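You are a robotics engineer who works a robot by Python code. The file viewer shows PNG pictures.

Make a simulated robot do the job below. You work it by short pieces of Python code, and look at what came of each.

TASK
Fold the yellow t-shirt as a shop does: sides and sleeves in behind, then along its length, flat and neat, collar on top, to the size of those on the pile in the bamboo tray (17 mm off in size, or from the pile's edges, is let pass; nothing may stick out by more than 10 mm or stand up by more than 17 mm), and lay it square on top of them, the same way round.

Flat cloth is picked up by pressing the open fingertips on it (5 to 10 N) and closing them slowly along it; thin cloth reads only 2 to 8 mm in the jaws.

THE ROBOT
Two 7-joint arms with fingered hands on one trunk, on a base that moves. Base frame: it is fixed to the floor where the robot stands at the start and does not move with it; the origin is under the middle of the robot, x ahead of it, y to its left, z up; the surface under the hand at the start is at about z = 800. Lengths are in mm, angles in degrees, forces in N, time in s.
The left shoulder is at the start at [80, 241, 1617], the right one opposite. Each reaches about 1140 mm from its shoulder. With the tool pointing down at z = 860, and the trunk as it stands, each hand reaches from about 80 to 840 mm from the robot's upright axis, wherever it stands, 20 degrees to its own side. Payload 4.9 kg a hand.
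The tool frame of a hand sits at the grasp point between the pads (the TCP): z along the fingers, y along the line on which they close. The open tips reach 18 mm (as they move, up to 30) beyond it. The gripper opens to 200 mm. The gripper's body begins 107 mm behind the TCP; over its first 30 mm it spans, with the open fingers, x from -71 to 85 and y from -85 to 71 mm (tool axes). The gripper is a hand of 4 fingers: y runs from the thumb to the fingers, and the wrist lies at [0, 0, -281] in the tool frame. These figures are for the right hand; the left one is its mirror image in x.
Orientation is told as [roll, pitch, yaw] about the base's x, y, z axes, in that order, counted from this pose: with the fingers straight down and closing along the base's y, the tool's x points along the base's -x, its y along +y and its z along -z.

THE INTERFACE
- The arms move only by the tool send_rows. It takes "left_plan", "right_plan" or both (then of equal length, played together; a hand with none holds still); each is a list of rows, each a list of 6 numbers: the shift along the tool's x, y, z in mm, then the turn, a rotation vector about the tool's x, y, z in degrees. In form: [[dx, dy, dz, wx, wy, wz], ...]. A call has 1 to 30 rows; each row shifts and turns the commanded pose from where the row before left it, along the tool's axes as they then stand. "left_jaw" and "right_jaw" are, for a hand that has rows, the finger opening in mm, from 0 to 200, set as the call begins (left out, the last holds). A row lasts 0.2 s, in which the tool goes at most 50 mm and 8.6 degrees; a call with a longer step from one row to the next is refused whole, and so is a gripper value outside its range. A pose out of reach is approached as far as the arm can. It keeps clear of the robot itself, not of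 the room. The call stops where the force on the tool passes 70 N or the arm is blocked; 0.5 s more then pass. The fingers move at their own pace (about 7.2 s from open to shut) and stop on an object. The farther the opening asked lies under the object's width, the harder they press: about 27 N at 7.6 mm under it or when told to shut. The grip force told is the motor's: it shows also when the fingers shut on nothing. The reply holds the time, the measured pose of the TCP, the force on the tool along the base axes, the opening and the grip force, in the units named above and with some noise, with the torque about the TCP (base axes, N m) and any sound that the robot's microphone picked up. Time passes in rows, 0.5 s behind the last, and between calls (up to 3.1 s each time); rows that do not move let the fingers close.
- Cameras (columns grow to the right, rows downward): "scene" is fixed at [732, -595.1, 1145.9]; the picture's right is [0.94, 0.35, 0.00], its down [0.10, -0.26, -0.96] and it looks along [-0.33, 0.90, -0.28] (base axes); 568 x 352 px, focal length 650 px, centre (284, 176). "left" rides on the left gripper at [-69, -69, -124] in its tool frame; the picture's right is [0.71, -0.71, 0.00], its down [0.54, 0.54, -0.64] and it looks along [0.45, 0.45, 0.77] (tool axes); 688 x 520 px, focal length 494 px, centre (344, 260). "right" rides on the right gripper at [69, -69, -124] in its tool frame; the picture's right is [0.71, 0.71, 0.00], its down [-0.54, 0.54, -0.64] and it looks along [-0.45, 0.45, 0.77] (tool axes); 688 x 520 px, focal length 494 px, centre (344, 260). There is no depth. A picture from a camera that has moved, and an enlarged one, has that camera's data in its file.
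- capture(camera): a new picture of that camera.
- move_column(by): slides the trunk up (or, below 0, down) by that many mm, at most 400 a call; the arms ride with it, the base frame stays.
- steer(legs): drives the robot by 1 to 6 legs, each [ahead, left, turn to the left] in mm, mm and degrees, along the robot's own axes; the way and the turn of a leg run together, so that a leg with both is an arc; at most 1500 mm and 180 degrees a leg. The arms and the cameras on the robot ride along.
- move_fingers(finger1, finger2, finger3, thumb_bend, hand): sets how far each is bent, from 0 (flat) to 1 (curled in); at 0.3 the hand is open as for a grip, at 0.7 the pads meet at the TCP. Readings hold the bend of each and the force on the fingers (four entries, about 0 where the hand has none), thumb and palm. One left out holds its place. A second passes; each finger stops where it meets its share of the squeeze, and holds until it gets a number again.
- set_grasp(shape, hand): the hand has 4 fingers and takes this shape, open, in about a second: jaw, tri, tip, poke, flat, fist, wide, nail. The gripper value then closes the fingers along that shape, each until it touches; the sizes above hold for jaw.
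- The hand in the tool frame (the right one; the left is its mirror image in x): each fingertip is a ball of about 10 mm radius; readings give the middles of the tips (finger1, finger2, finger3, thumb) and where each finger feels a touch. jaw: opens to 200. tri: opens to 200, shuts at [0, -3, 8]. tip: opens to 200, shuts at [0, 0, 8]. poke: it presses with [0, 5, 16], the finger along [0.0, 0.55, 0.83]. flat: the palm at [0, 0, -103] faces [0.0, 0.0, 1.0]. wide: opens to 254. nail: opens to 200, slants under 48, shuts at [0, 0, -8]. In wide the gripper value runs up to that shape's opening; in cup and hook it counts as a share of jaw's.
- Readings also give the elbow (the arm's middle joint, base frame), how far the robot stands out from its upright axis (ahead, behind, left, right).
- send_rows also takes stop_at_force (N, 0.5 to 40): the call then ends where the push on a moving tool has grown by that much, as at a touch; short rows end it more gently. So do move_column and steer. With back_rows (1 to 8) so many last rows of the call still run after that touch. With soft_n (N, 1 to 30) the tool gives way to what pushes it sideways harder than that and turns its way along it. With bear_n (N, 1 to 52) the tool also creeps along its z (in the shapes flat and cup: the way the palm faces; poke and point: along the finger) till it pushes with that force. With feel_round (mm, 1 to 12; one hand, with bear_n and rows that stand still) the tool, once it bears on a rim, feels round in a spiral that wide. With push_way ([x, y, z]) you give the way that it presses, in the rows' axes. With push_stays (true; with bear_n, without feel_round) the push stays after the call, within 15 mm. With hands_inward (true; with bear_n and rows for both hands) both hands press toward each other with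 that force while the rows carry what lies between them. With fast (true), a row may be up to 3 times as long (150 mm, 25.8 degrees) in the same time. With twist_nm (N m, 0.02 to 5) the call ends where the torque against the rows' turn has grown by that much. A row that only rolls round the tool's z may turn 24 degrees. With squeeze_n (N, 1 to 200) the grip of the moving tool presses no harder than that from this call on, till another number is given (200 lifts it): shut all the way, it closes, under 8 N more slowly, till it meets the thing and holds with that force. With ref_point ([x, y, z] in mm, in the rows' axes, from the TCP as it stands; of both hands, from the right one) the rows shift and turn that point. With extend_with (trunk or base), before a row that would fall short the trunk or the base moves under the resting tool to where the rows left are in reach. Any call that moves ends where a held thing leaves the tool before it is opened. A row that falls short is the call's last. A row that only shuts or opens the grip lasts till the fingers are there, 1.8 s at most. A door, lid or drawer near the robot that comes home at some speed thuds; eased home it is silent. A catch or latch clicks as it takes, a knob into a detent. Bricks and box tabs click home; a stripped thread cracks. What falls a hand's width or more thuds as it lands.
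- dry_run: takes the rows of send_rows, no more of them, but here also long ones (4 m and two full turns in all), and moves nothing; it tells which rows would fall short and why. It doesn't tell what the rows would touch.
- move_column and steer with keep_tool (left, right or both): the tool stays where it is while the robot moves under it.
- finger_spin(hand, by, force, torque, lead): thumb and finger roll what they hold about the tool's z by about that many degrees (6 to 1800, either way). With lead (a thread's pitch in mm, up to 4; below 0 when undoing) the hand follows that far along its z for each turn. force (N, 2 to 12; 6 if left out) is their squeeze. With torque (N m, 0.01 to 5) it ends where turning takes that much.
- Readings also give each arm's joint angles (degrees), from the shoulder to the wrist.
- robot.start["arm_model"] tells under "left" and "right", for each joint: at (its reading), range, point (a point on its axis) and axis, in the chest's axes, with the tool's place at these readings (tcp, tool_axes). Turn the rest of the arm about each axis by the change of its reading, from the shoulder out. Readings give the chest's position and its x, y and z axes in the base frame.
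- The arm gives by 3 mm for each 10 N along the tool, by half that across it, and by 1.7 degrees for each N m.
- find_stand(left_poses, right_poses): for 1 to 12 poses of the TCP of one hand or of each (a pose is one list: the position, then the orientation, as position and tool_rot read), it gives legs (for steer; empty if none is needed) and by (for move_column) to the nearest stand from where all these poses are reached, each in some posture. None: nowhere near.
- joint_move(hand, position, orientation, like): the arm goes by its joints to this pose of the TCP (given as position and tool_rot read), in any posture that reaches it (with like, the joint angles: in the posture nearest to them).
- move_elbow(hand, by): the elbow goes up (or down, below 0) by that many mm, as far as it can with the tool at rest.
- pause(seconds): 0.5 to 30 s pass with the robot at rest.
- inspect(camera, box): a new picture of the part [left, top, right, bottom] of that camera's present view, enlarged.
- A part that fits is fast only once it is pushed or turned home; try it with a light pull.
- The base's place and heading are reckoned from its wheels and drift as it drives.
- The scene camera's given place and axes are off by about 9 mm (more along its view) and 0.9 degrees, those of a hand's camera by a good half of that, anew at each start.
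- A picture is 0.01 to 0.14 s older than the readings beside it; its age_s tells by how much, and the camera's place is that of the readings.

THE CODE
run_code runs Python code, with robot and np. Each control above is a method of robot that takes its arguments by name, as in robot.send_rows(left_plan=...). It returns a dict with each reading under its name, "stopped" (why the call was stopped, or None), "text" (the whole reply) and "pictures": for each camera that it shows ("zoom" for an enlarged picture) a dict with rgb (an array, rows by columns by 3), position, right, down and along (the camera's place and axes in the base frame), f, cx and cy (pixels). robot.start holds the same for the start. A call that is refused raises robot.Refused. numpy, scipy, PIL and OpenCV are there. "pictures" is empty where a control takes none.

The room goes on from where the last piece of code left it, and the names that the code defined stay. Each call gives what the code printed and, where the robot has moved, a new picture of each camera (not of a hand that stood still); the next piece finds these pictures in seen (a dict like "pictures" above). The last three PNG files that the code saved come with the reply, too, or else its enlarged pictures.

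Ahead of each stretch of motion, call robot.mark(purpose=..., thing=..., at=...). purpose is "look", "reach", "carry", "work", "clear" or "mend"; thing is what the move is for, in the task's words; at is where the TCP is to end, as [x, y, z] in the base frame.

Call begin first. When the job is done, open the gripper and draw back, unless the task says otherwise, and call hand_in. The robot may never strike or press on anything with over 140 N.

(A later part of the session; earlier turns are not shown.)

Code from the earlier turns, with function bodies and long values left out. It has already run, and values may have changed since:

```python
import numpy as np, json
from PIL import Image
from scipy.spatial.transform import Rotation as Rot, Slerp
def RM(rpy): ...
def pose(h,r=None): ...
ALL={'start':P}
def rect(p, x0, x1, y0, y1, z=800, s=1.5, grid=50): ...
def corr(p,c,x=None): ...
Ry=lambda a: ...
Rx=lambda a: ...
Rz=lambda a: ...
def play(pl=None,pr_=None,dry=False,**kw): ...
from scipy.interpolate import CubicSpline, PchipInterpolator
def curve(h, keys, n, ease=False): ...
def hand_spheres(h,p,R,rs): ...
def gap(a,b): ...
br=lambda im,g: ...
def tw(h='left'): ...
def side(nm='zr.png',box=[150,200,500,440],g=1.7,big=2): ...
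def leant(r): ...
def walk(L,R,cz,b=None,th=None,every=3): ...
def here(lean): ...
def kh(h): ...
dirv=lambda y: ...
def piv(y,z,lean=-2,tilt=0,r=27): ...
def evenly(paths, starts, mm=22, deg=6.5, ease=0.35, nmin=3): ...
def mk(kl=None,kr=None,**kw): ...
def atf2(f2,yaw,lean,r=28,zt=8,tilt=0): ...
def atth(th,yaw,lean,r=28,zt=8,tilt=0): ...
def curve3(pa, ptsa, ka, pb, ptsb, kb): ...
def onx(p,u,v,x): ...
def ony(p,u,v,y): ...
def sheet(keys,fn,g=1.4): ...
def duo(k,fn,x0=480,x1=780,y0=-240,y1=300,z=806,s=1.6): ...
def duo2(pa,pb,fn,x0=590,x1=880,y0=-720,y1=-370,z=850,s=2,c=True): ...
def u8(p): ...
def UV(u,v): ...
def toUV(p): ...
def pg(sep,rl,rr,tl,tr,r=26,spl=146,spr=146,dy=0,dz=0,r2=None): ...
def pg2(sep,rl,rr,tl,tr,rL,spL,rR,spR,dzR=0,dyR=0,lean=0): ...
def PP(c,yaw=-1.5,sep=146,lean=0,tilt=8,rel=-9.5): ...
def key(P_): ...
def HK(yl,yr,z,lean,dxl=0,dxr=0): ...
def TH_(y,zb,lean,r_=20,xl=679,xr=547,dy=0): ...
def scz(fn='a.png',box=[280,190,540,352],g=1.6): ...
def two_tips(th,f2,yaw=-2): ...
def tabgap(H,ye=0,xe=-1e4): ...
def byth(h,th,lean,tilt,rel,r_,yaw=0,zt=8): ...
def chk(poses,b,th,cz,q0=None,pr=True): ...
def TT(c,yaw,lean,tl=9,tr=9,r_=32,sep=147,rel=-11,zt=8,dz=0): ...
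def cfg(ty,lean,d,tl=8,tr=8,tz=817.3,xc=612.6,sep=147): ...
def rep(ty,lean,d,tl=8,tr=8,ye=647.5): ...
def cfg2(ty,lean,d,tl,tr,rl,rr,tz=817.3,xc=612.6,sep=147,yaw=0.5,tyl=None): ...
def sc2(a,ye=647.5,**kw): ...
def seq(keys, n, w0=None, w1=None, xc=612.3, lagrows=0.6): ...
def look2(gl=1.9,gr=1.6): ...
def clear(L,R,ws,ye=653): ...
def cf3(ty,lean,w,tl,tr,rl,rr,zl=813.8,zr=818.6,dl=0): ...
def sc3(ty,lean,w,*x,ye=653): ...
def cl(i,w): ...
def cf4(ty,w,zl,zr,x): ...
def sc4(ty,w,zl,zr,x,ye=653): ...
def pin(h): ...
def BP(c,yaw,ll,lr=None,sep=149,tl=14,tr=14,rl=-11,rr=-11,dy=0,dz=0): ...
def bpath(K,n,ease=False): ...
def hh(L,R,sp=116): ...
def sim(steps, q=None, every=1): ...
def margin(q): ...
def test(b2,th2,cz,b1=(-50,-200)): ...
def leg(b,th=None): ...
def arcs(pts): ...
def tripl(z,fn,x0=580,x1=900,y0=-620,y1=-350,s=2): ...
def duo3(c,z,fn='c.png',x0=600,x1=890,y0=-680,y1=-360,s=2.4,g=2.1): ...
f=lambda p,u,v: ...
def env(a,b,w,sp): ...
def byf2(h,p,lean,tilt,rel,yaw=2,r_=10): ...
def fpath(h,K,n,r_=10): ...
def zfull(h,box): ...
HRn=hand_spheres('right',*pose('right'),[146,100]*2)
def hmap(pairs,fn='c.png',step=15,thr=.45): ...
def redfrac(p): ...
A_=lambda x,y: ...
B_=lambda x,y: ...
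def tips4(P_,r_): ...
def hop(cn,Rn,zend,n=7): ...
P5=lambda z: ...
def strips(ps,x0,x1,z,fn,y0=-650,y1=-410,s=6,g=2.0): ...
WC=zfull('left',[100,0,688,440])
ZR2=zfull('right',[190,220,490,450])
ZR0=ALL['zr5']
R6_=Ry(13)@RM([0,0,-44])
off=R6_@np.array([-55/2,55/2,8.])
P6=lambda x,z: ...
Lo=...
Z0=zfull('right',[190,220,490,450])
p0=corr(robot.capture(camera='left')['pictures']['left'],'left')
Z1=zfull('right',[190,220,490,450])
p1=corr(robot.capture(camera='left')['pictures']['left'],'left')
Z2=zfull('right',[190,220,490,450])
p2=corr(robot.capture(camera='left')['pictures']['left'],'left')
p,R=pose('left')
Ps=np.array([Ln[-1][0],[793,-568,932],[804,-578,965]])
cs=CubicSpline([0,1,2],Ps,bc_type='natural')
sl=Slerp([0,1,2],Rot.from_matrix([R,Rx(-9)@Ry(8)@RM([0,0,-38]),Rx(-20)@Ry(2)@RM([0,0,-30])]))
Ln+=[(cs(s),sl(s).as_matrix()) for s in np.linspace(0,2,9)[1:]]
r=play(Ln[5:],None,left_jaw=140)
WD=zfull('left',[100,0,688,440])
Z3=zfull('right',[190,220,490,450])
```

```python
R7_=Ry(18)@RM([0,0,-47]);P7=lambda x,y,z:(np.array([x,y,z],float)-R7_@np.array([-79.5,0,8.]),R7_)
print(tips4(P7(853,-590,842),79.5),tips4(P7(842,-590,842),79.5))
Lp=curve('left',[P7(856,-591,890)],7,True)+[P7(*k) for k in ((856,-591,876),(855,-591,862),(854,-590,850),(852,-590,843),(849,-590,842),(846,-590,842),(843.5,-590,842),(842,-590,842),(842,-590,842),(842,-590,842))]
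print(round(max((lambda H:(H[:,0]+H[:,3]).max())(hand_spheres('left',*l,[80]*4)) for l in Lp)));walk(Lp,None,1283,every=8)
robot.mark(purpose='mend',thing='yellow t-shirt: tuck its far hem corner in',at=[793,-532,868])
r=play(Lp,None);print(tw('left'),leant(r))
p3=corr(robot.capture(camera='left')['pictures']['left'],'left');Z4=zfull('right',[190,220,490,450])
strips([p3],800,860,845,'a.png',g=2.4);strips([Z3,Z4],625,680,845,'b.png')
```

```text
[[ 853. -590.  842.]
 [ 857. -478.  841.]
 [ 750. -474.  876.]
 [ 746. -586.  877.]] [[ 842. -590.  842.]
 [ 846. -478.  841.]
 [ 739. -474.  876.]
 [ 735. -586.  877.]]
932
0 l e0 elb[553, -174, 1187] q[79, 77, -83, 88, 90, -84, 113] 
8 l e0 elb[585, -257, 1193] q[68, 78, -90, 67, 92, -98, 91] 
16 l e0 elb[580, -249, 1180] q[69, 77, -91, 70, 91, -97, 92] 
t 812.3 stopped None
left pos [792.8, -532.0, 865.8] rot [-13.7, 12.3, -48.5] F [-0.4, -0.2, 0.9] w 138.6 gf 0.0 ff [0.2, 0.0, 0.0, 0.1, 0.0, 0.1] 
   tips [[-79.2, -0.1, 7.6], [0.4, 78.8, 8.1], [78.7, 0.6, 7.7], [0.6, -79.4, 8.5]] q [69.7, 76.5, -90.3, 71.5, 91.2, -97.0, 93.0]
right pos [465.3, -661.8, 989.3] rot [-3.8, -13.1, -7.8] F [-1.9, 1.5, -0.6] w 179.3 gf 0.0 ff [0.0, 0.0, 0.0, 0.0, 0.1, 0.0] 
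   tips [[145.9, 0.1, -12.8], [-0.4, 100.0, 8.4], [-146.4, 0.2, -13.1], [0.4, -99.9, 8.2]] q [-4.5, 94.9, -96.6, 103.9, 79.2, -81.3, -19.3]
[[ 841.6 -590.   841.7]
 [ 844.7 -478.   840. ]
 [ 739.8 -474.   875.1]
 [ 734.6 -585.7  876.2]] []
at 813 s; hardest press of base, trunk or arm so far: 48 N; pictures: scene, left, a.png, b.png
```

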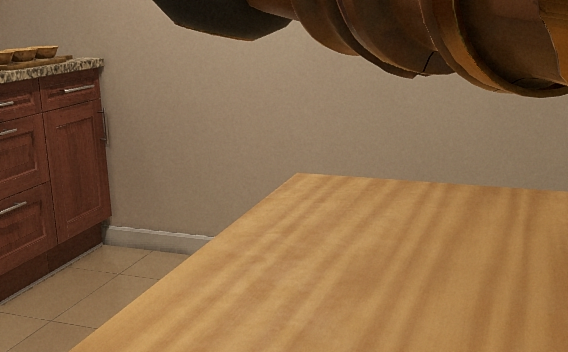

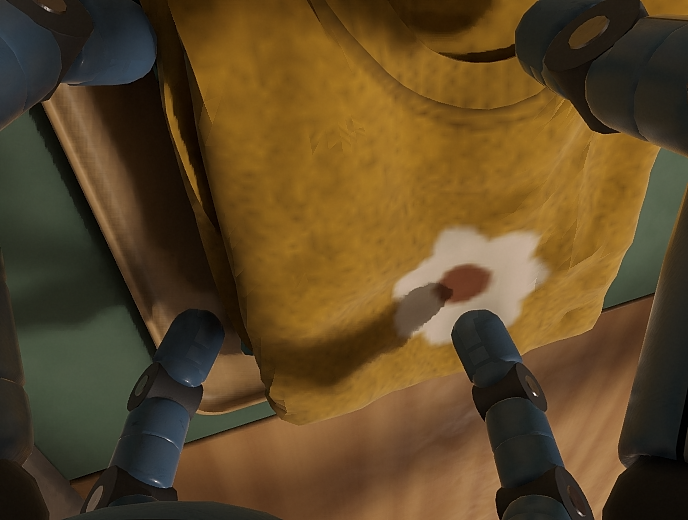

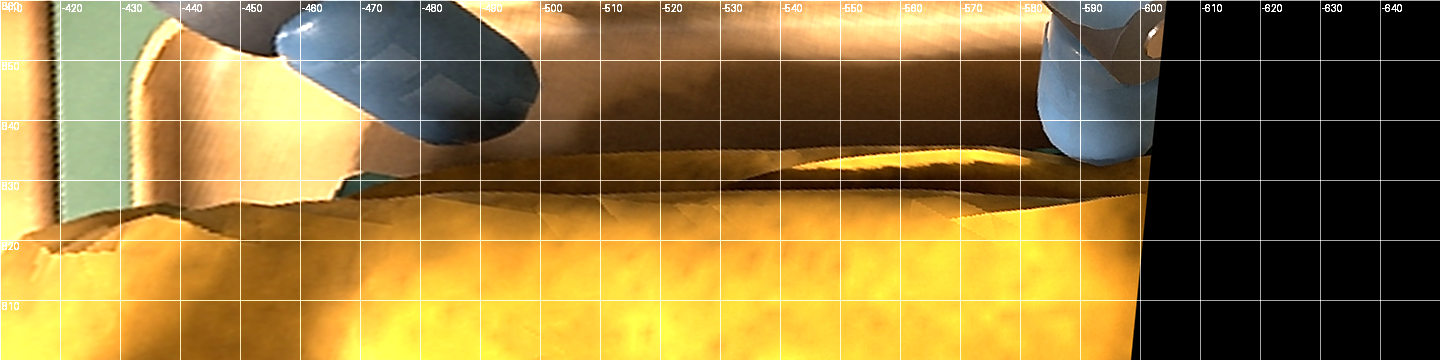

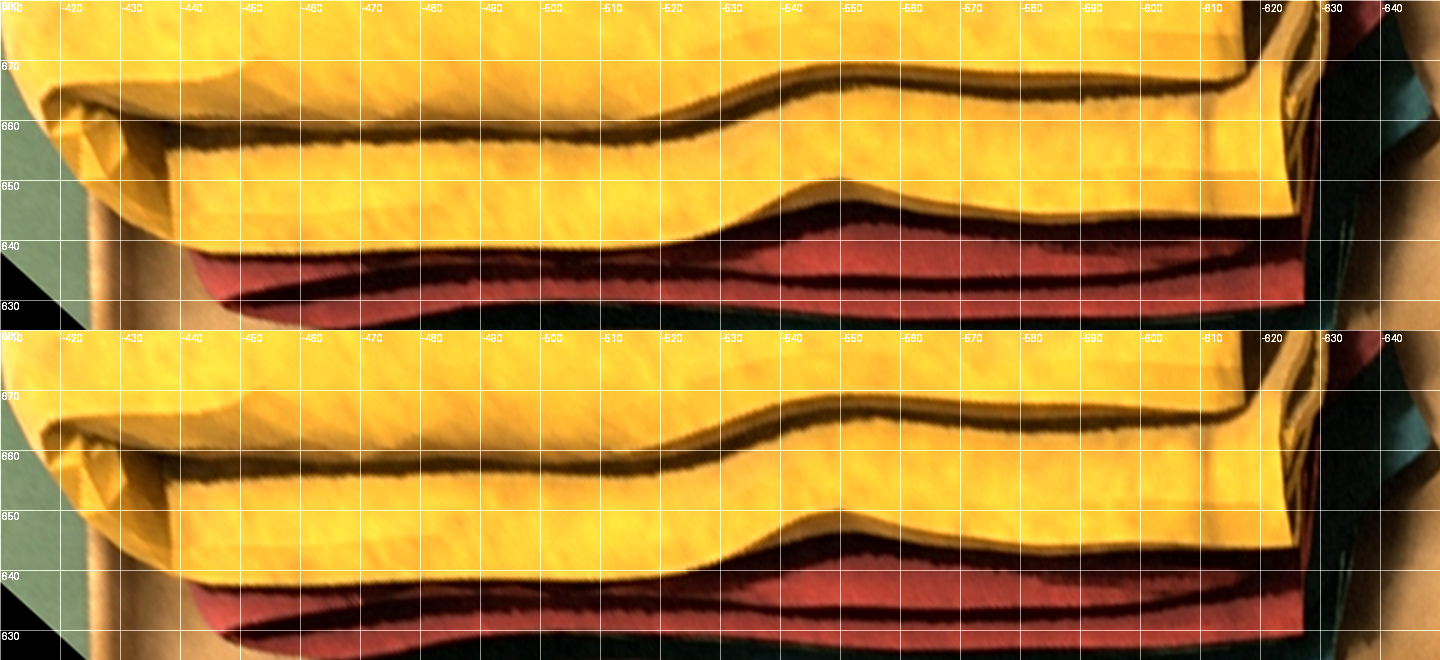

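```python
Ln=[P7(*k) for k in ((845,-590,842),(849,-590,844),(853,-590,853),(855,-590,868),(855,-591,885))]
Ps=np.array([Ln[-1][0],[805,-560,940],[802,-580,972]]);cs=CubicSpline([0,1,2],Ps,bc_type='natural');sl=Slerp([0,1,2],Rot.from_matrix([R7_,Rx(-10)@Ry(10)@RM([0,0,-39]),Rx(-20)@Ry(2)@RM([0,0,-30])]))
Ln+=[(cs(s),sl(s).as_matrix()) for s in np.linspace(0,2,9)[1:]]
print(round(max((lambda H:(H[:,0]+H[:,3]).max())(hand_spheres('left',*l,[min(110,80+2.8*i)]*4)) for i,l in enumerate(Ln))))
robot.mark(purpose='clear',thing='folded yellow t-shirt',at=[802,-580,972])
r=play(Ln,None,left_jaw=200);print(leant(r))
WE=zfull('left',[100,0,688,440]);print(WE['position']);ALL['we7']=WE
strips([WD,WE],805,855,848,'a.png',g=2.2)
br(rect(WE,620,870,-670,-390,z=856,s=3.2,grid=20),1.8).save('c.png')
ZR=side('b.png',box=[160,190,520,470])
```

```text
931
t 816.1 stopped None
left pos [801.2, -579.9, 972.6] rot [-18.4, -8.7, -29.1] F [-0.8, -1.9, -0.5] w 199.7 gf 0.1 ff [0.0, 0.0, 0.1, 0.0, 0.1, 0.0] 
   tips [[-109.7, -0.2, 7.7], [-0.7, 109.6, 8.5], [110.2, 0.3, 7.7], [0.5, -110.0, 7.6]] q [81.3, 76.8, -81.8, 92.8, 89.2, -82.3, 116.6]
right pos [465.2, -661.7, 989.4] rot [-3.8, -13.1, -7.8] F [-1.5, 2.2, -0.2] w 179.3 gf 0.1 ff [0.0, 0.0, 0.0, 0.0, 0.1, 0.0] 
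   tips [[145.9, 0.1, -12.8], [-0.4, 100.0, 8.4], [-146.4, 0.2, -13.1], [0.4, -99.9, 8.2]] q [-4.4, 94.9, -96.6, 103.8, 79.2, -81.3, -19.4]
[]
[ 828.27725321 -625.66536661 1120.75771816]
at 816 s; hardest press of base, trunk or arm so far: 48 N; pictures: scene, left, a.png, c.png, b.png
```

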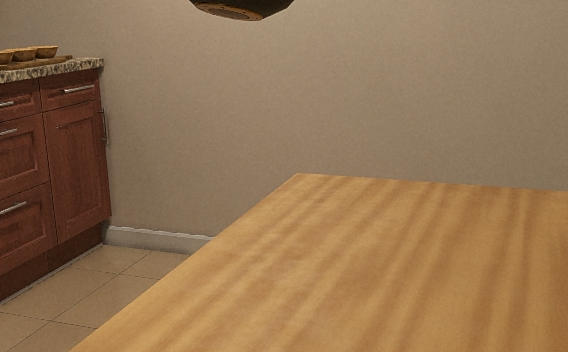

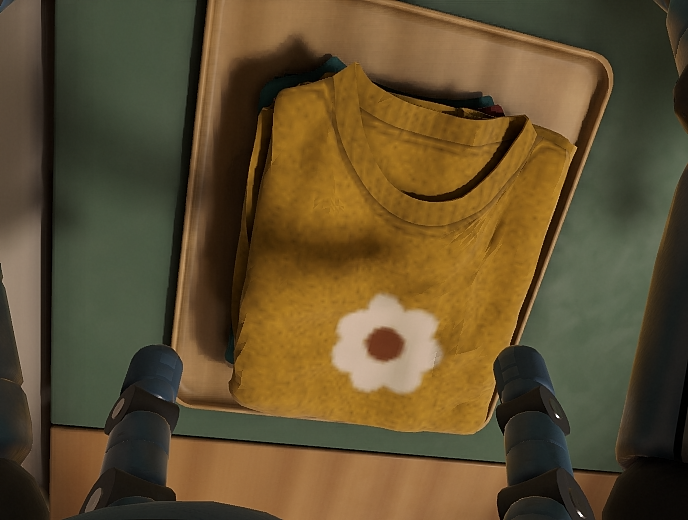

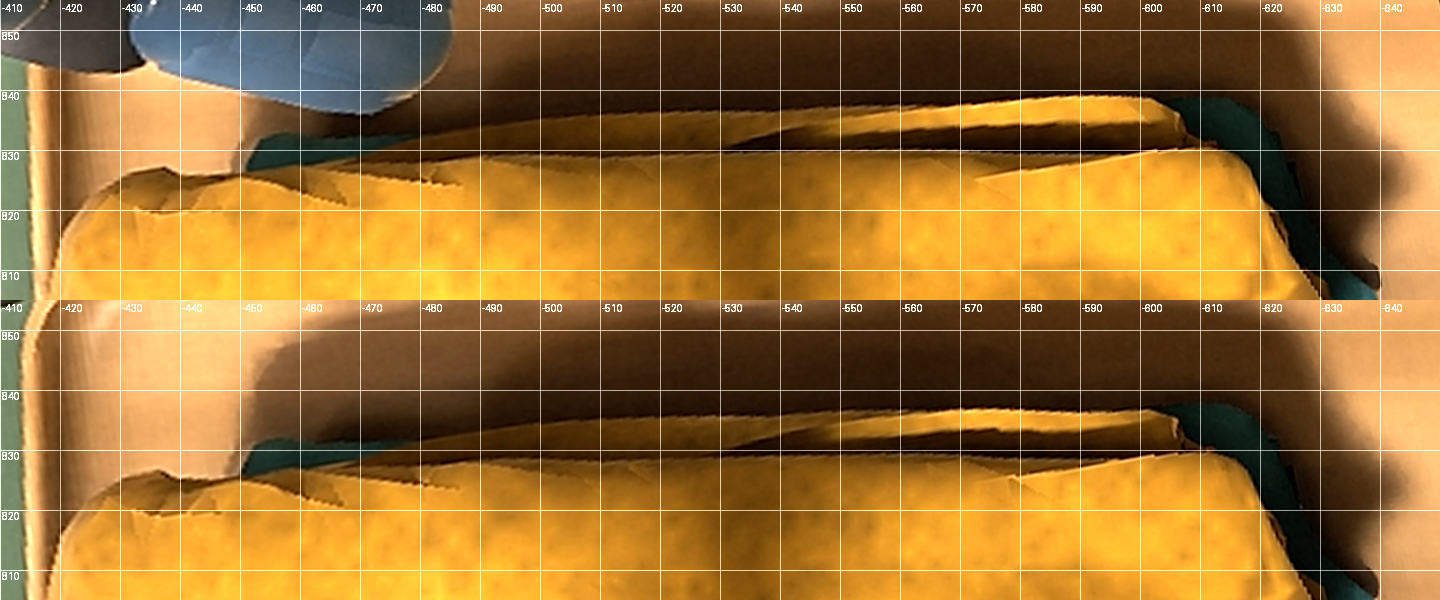

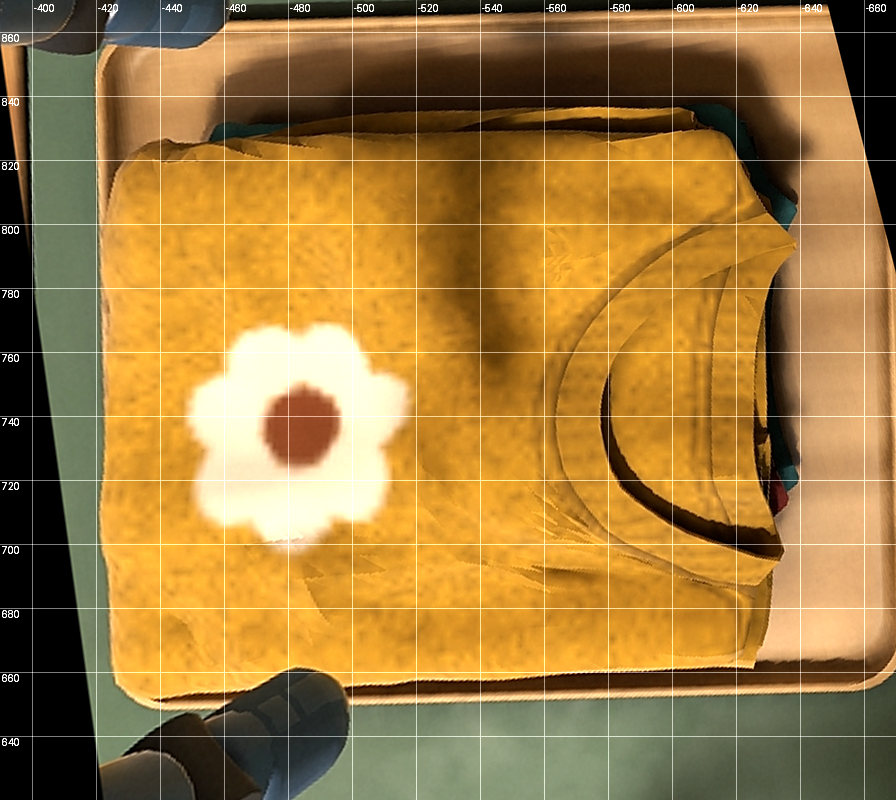

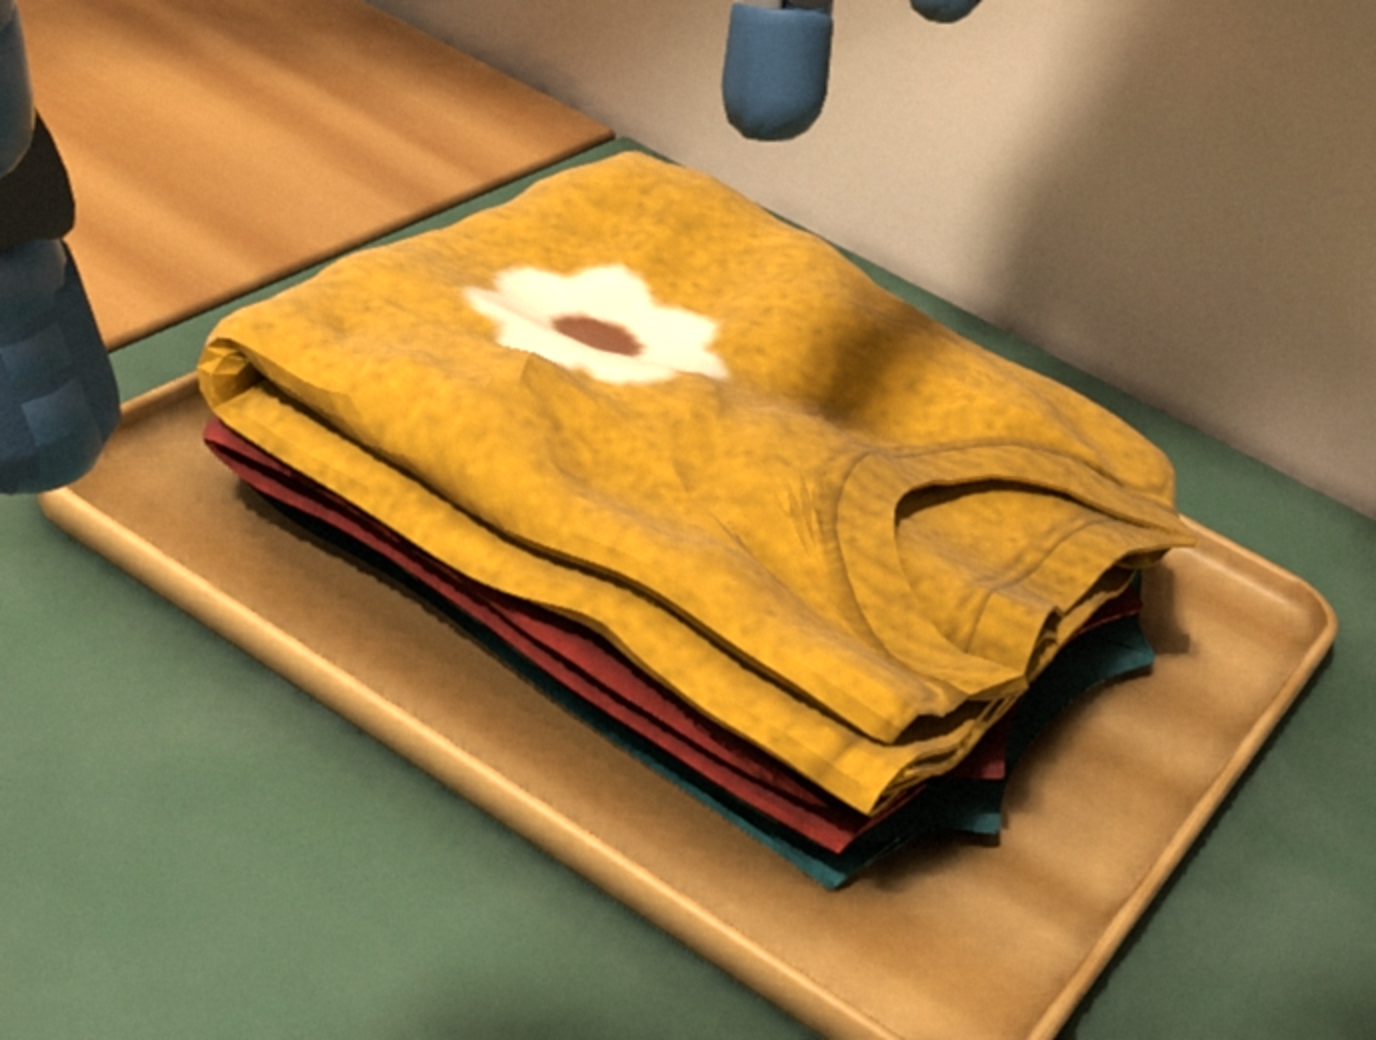

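```python
Lg=curve('left',[(np.array([692,-552,1026.]),Rx(-22)@RM([0,0,-38]))],9,True)
robot.mark(purpose='clear',thing='folded yellow t-shirt',at=[692,-552,1026])
r=play(Lg,None);print(leant(r),r['left_elbow'])
WF=zfull('left',[40,0,520,420]);ALL['wf7']=WF
H7=hmap([(WE,WF)])
Z5=zfull('right',[190,220,490,450]);strips([WE,WF,Z5],630,680,845,'b.png')
br(rect(WF,620,870,-670,-390,z=856,s=3.2,grid=20),1.8).save('a.png')
```

```text
t 818.3 stopped None
left pos [692.2, -551.7, 1027.3] rot [-17.8, -13.2, -35.6] F [0.6, -2.2, -0.5] w 199.7 gf 0.1 ff [0.0, 0.1, 0.0, 0.1, 0.1, 0.0] 
   tips [[-109.7, -0.2, 7.7], [-0.7, 109.6, 8.5], [110.2, 0.3, 7.7], [0.5, -110.0, 7.6]] q [92.3, 76.9, -79.5, 115.1, 90.3, -84.3, 121.0]
right pos [465.2, -661.6, 989.4] rot [-3.8, -13.1, -7.8] F [-1.5, 2.1, -0.2] w 179.3 gf 0.1 ff [0.0, 0.0, 0.0, 0.0, 0.0, 0.0] 
   tips [[145.9, 0.1, -12.8], [-0.4, 100.0, 8.4], [-146.4, 0.2, -13.1], [0.4, -99.9, 8.2]] q [-4.5, 94.8, -96.7, 103.7, 79.1, -81.2, -19.5]
[] [499.0, -90.0, 1191.0]
     -415 -430 -445 -460 -475 -490 -505 -520 -535 -550 -565 -580 -595 -610 -625 -640
 840    .    .    .    .    .    .    .    .    .    .    .    .    .    .    .    .
 825    .    .    .  844  852  865  859  861  856  857  859  850  857  854    .    .
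 810    .    .  868  868  867  867  867  864  863  863  862  861  858  855    .    .
 795    .    .  869  867  864  863  866  866  864  864  864  863  858  856  854    .
 780    .    .  863  863  860  858  863  863    .  860  859  858  858  855  854    .
 765    .  859  859  858  857  857  858  858  856  854  855  856  858  851  854    .
 750    .  856  856  855  852    .    .  856  857  858  858  839  848  849  850    .
 735    .  856  856  855    .    .    .  861  861  862  862    .  851  853    .    .
 720    .  860  859  860  861  867    .  864  864  863  861  859  853  856  857    .
 705    .  861  862  861    .    .  864  863  861  860  859  858  855    .  851    .
 690    .  860  860  861  863  868  864  859  858  856  854  853  852  853  855    .
 675    .  858  859  862  865  867  865  860  858  859  860  857  856  855  855    .
 660    .    .  861  860    .    .  857  855    .    .    .    .    .    .  841    .
 645    .    .    .    .    .    .    .    .    .    .    .    .    .    .    .    .
pct 5/25/50/75/95/99 [851. 856. 860. 863. 867. 868.]
at 818 s; hardest press of base, trunk or arm so far: 48 N; pictures: scene, left, c.png, b.png, a.png
```

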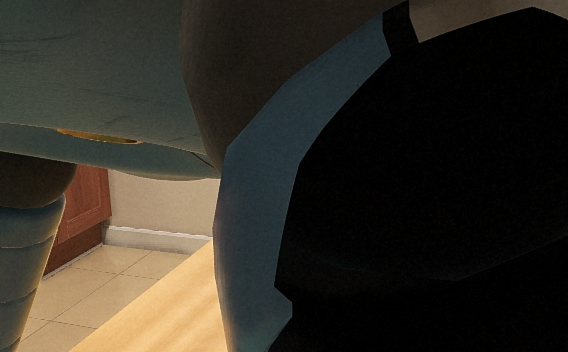

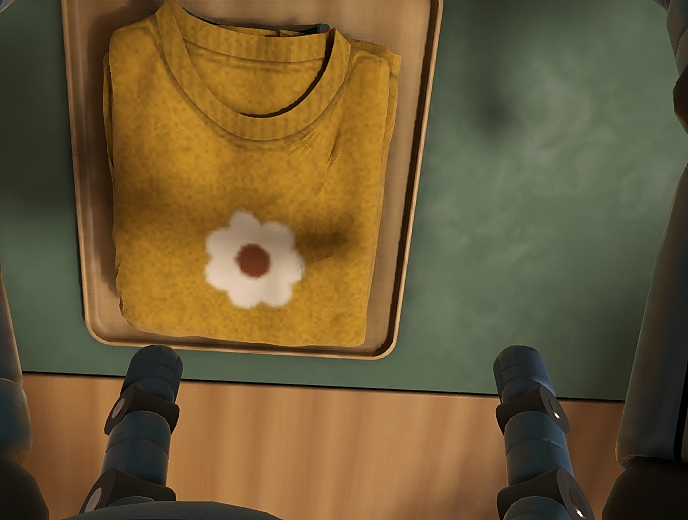

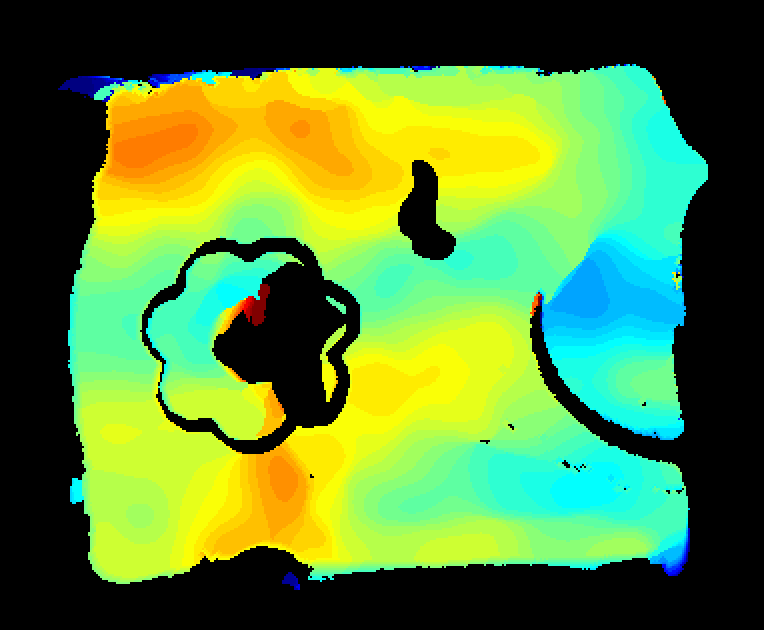

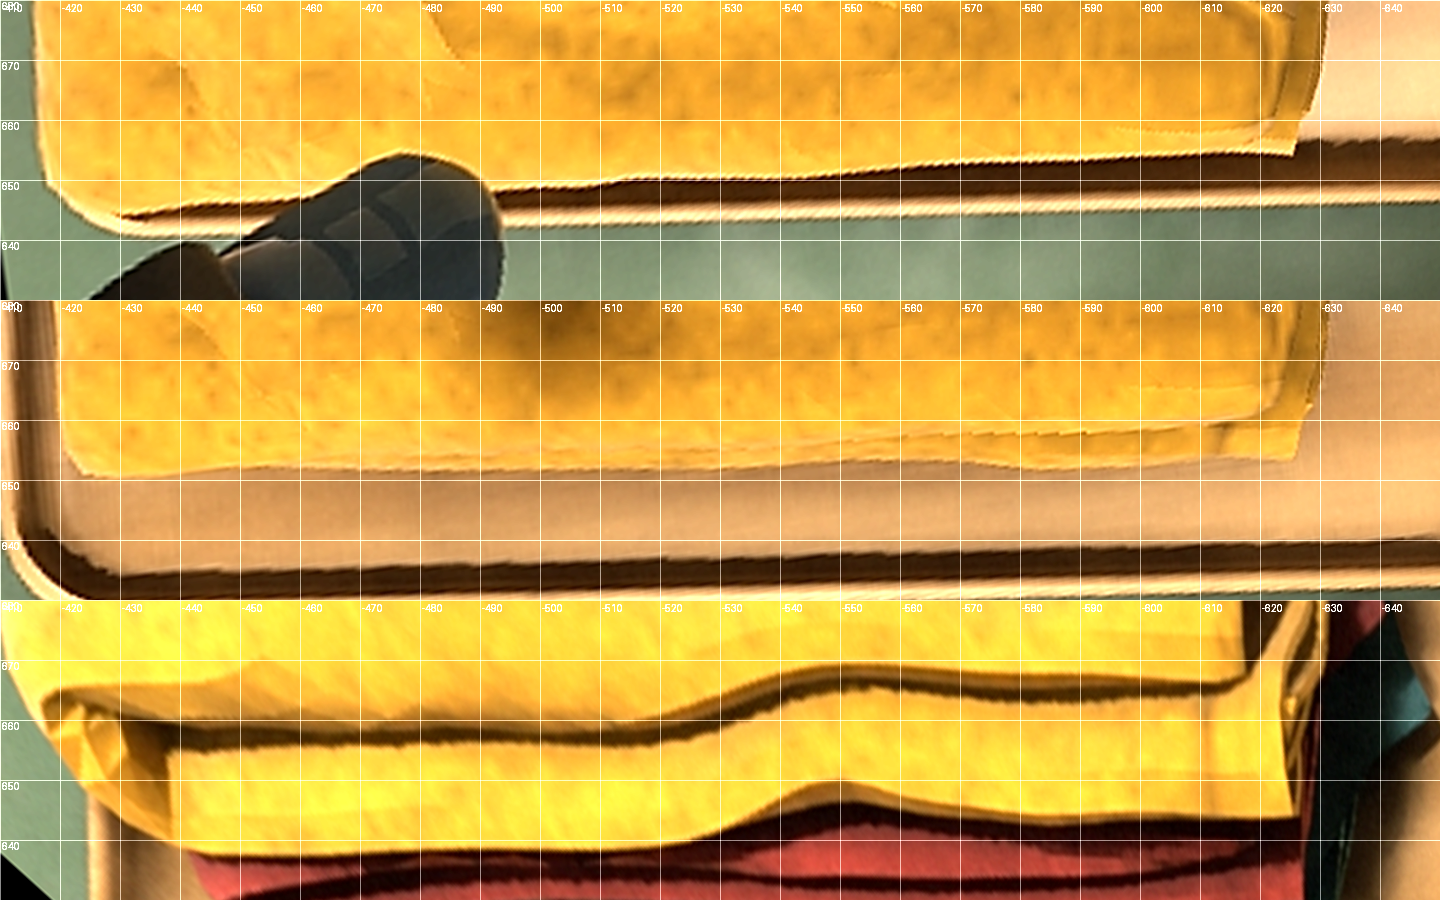

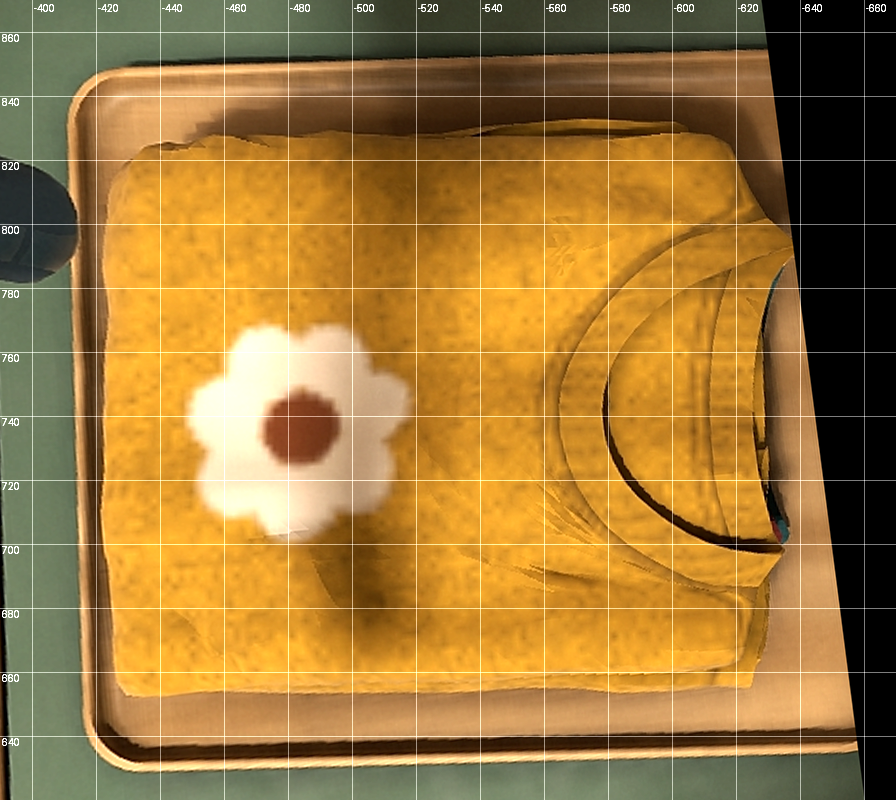

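```python
R8_=Rz(8)@Rx(-13)@Ry(1.5)@RM([0,0,-45]);r8=86.5;off=R8_@np.array([r8/2,r8/2,8.]);P8=lambda z:(np.array([745,-477,z])-off,R8_);print(tips4(P8(849),r8))
Lq=curve('left',[(np.array([730,-540,950.]),Rx(-16)@RM([0,0,-37.5])),P8(885)],10,True)+[P8(z) for z in (877,869,862,856,851,848.5,848.5,848.5,848.5,848.5,848.5)]
print([round(float(gap(hand_spheres('left',*l,[max(r8,110-2.8*i)]*4),HRn))) for i,l in enumerate(Lq)])
robot.mark(purpose='work',thing='folded yellow t-shirt: pat it flat',at=[753,-535,870])
r=play(Lq,None,left_jaw=153);print(tw('left'),leant(r))
ZR=side('b.png',box=[160,190,520,470])
```

```text
[[ 822. -587.  875.]
 [ 806. -469.  847.]
 [ 684. -485.  851.]
 [ 701. -603.  878.]]
[31, 40, 52, 66, 81, 96, 104, 111, 117, 121, 125, 129, 133, 136, 139, 141, 141, 141, 141, 141, 141]
t 822.8 stopped None
left pos [753.8, -534.8, 870.3] rot [-10.2, -8.0, -36.8] F [1.0, -1.9, 1.8] w 153.7 gf 0.0 ff [0.0, 0.0, 0.1, 0.0, 0.0, 0.0] 
   tips [[-85.3, 0.2, 9.2], [0.4, 87.1, 7.4], [86.3, -0.5, 8.1], [-0.2, -86.6, 8.9]] q [87.2, 72.6, -91.8, 101.1, 78.5, -80.1, 113.4]
right pos [465.2, -661.8, 989.4] rot [-3.8, -13.1, -7.8] F [-1.5, 1.2, -0.6] w 179.3 gf 0.0 ff [0.0, 0.0, 0.1, 0.0, 0.0, 0.0] 
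   tips [[145.9, 0.1, -12.8], [-0.4, 100.0, 8.4], [-146.4, 0.2, -13.1], [0.4, -99.9, 8.2]] q [-4.5, 94.9, -96.6, 103.8, 79.2, -81.3, -19.5]
[[ 821.6 -587.3  873.2]
 [ 806.6 -468.9  847.8]
 [ 685.1 -485.8  850.5]
 [ 701.2 -603.9  876.8]] []
at 823 s; hardest press of base, trunk or arm so far: 48 N; pictures: scene, left, b.png
```

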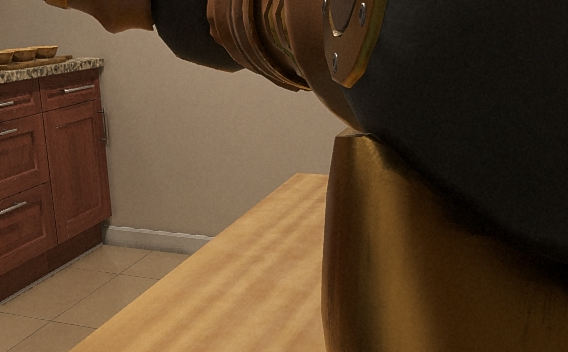

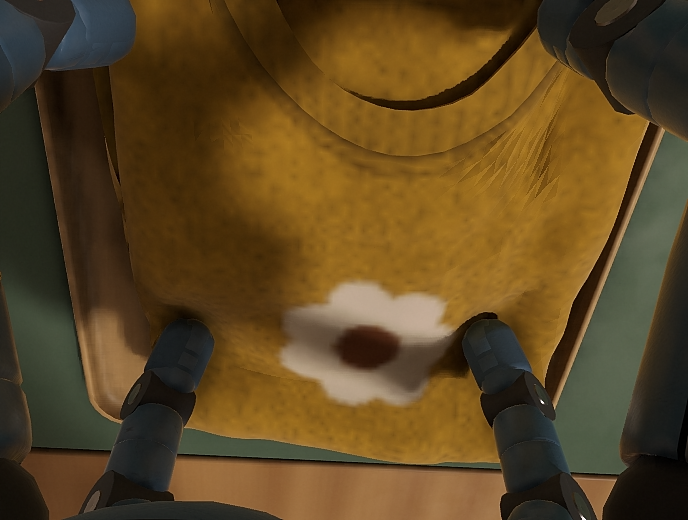

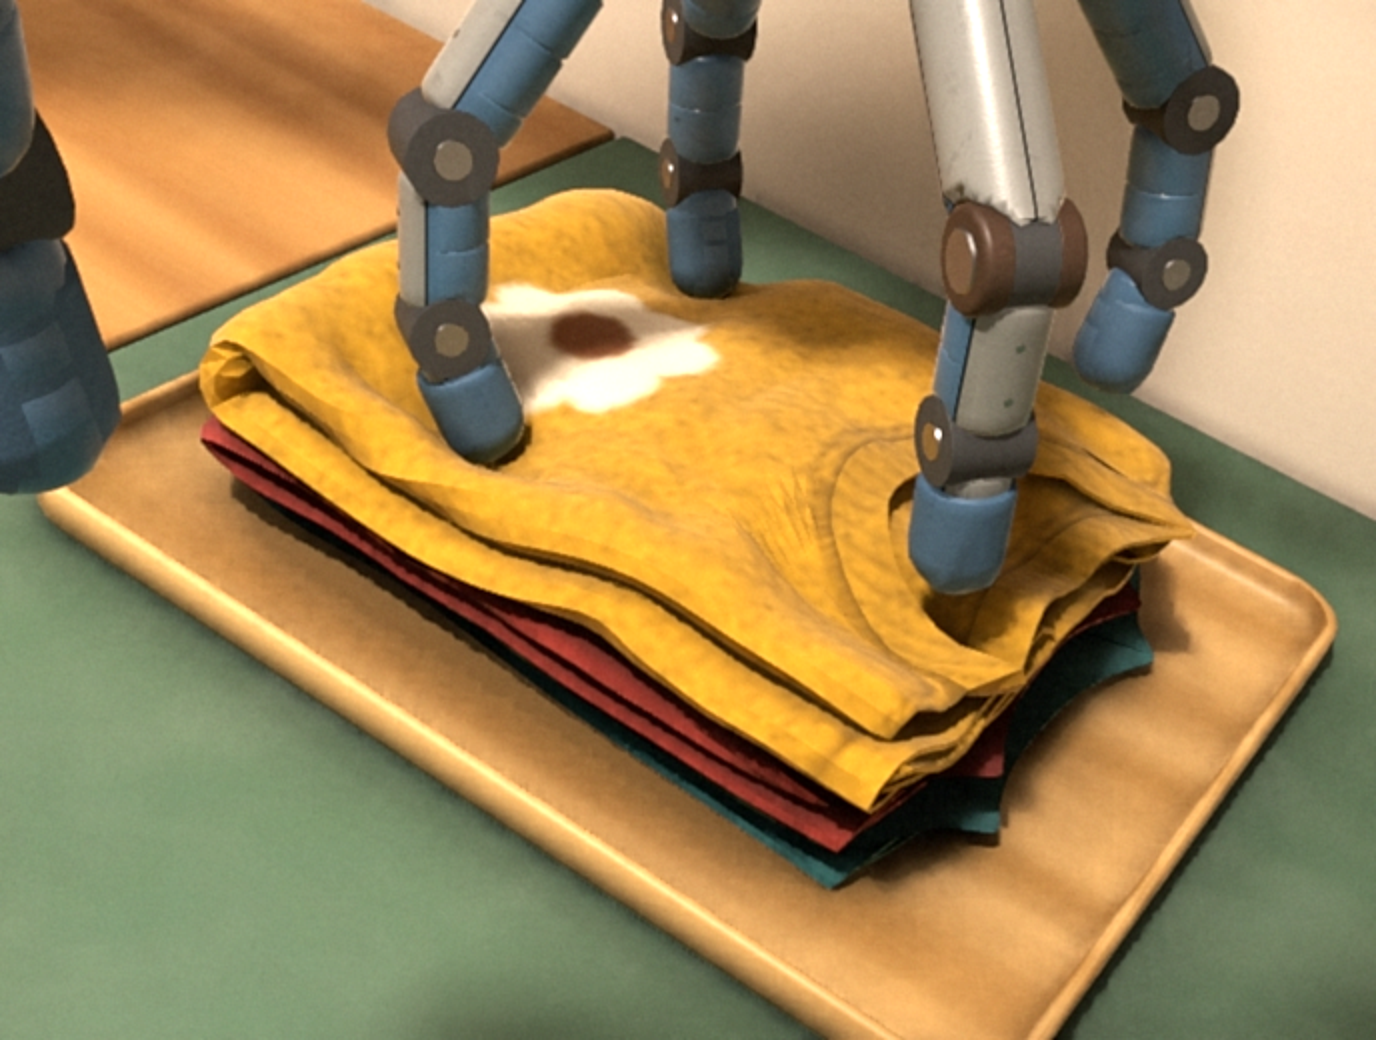

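```python
p,R=pose('left')
robot.mark(purpose='clear',thing='folded yellow t-shirt',at=[692,-552,1026])
r=play([(p+[0,0,z],R) for z in (7,18,32)],None)
Lk=curve('left',[(np.array([785,-565,950.]),Rx(-17)@RM([0,0,-33])),(np.array([795,-582,985.]),Rx(-20)@Ry(2)@RM([0,0,-30]))],9,True)
r=play(Lk,None,left_jaw=200);print(leant(r))
WG=zfull('left',[60,0,640,460]);ALL['wg8']=WG;print(WG['position'])
Lg=curve('left',[(np.array([692,-556,1028.]),Rx(-22)@RM([0,0,-38]))],8,True)
r=play(Lg,None);print(leant(r),r['left_elbow'])
WH=zfull('left',[40,0,520,420]);ALL['wh8']=WH
H8=hmap([(WG,WH)])
a=br(rect(WG,805,850,-650,-410,z=846,s=6,grid=10),2.2);b=br(rect(WH,635,680,-650,-410,z=846,s=6,grid=10),2.0)
im=Image.new('RGB',(a.width,a.height+b.height));im.paste(a,(0,0));im.paste(b,(0,a.height));im.save('a.png')
ZR=side('b.png',box=[160,190,520,470])
```

```text
t 823.9 stopped None
left pos [753.2, -534.3, 901.4] rot [-10.4, -8.1, -36.7] F [-1.2, -1.1, 0.3] w 154.6 gf 0.0 ff [0.0, 0.1, 0.0, 0.1, 0.1, 0.0] 
   tips [[-85.3, 0.2, 9.2], [1.0, 88.5, 9.5], [86.1, 0.1, 8.4], [-0.2, -86.6, 8.9]] q [87.4, 74.5, -89.8, 102.4, 80.7, -81.7, 114.2]
right pos [465.2, -661.8, 989.2] rot [-3.8, -13.1, -7.8] F [-1.4, 1.1, -0.5] w 179.3 gf 0.1 ff [0.0, 0.0, 0.0, 0.0, 0.0, 0.0] 
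   tips [[145.9, 0.1, -12.8], [-0.4, 100.0, 8.4], [-146.4, 0.2, -13.1], [0.4, -99.9, 8.2]] q [-4.5, 94.8, -96.7, 103.8, 79.1, -81.2, -19.4]
t 826.0 stopped None
left pos [795.0, -582.6, 984.5] rot [-18.3, -8.0, -29.2] F [0.6, -2.7, -0.7] w 199.1 gf 0.0 ff [0.0, 0.1, 0.0, 0.0, 0.0, 0.0] 
   tips [[-109.1, -0.2, 8.5], [1.1, 110.1, 8.4], [110.2, 0.0, 7.3], [-0.1, -110.2, 7.9]] q [80.8, 76.9, -80.5, 93.5, 89.4, -84.2, 117.7]
right pos [465.3, -661.4, 989.4] rot [-3.8, -13.1, -7.8] F [-1.2, 0.4, 0.0] w 179.3 gf 0.1 ff [0.0, 0.2, 0.1, 0.1, 0.0, 0.0] 
   tips [[145.9, 0.1, -12.8], [-0.4, 100.0, 8.4], [-146.4, 0.2, -13.1], [0.4, -99.9, 8.2]] q [-4.5, 94.8, -96.7, 103.8, 79.1, -81.2, -19.3]
[]
[ 823.68188578 -629.76350811 1132.18641305]
t 828.0 stopped None
left pos [691.9, -555.7, 1028.1] rot [-17.5, -13.6, -35.7] F [0.4, -0.9, 0.2] w 199.1 gf 0.1 ff [0.1, 0.0, 0.0, 0.0, 0.0, 0.0] 
   tips [[-109.1, -0.2, 8.5], [1.1, 110.1, 8.4], [110.2, 0.0, 7.3], [-0.1, -110.2, 7.9]] q [91.9, 76.8, -79.4, 115.4, 89.7, -84.2, 121.5]
right pos [465.2, -661.4, 989.4] rot [-3.8, -13.1, -7.8] F [-1.0, 1.1, 0.5] w 179.3 gf 0.0 ff [0.1, 0.0, 0.1, 0.0, 0.0, 0.0] 
   tips [[145.9, 0.1, -12.8], [-0.4, 100.0, 8.4], [-146.4, 0.2, -13.1], [0.4, -99.9, 8.2]] q [-4.5, 94.8, -96.7, 103.7, 79.1, -81.2, -19.5]
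[] [501.0, -92.0, 1190.0]
     -415 -430 -445 -460 -475 -490 -505 -520 -535 -550 -565 -580 -595 -610 -625 -640
 840    .    .    .    .    .    .    .    .    .    .    .    .    .    .    .    .
 825    .  832    .  843  859  860  858  859  857  857  858  858  856  854    .    .
 810    .    .  863  864  862  864  866  863  862  862  862  860  856  853    .    .
 795    .    .  865  862  859  860  864  864  863  863  863  862  858  854  853    .
 780    .  858  861  859  856  856  860  862  861  859  858  858  858  854  853    .
 765    .  857  857  859  855  855  856  854  854    .  854  856  849  851  854    .
 750    .  856  856  855  853  851  856  853  856  857  858  847  847  849    .    .
 735    .  856  855  855    .  832  854  857  860  862  861    .  851  853    .    .
 720    .  859  858  858  856  878    .  861  861  862  860  859  853  855  857    .
 705    .  860  860  856  853  857  858  859  859  860  859  857  855    .  849    .
 690    .  859  858  856  852  852    .  858  857  858  855  852  852  852  855    .
 675    .  857  859  859  858  855  856  861  861  860  860  857  856  855  854    .
 660    .    .  859  858  856    .    .    .    .    .    .    .    .    .  839    .
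 645    .    .    .    .    .    .    .    .    .    .    .    .    .    .    .    .
pct 5/25/50/75/95/99 [850. 855. 858. 860. 863. 865.]
at 828 s; hardest press of base, trunk or arm so far: 48 N; pictures: scene, left, c.png, a.png, b.png
```

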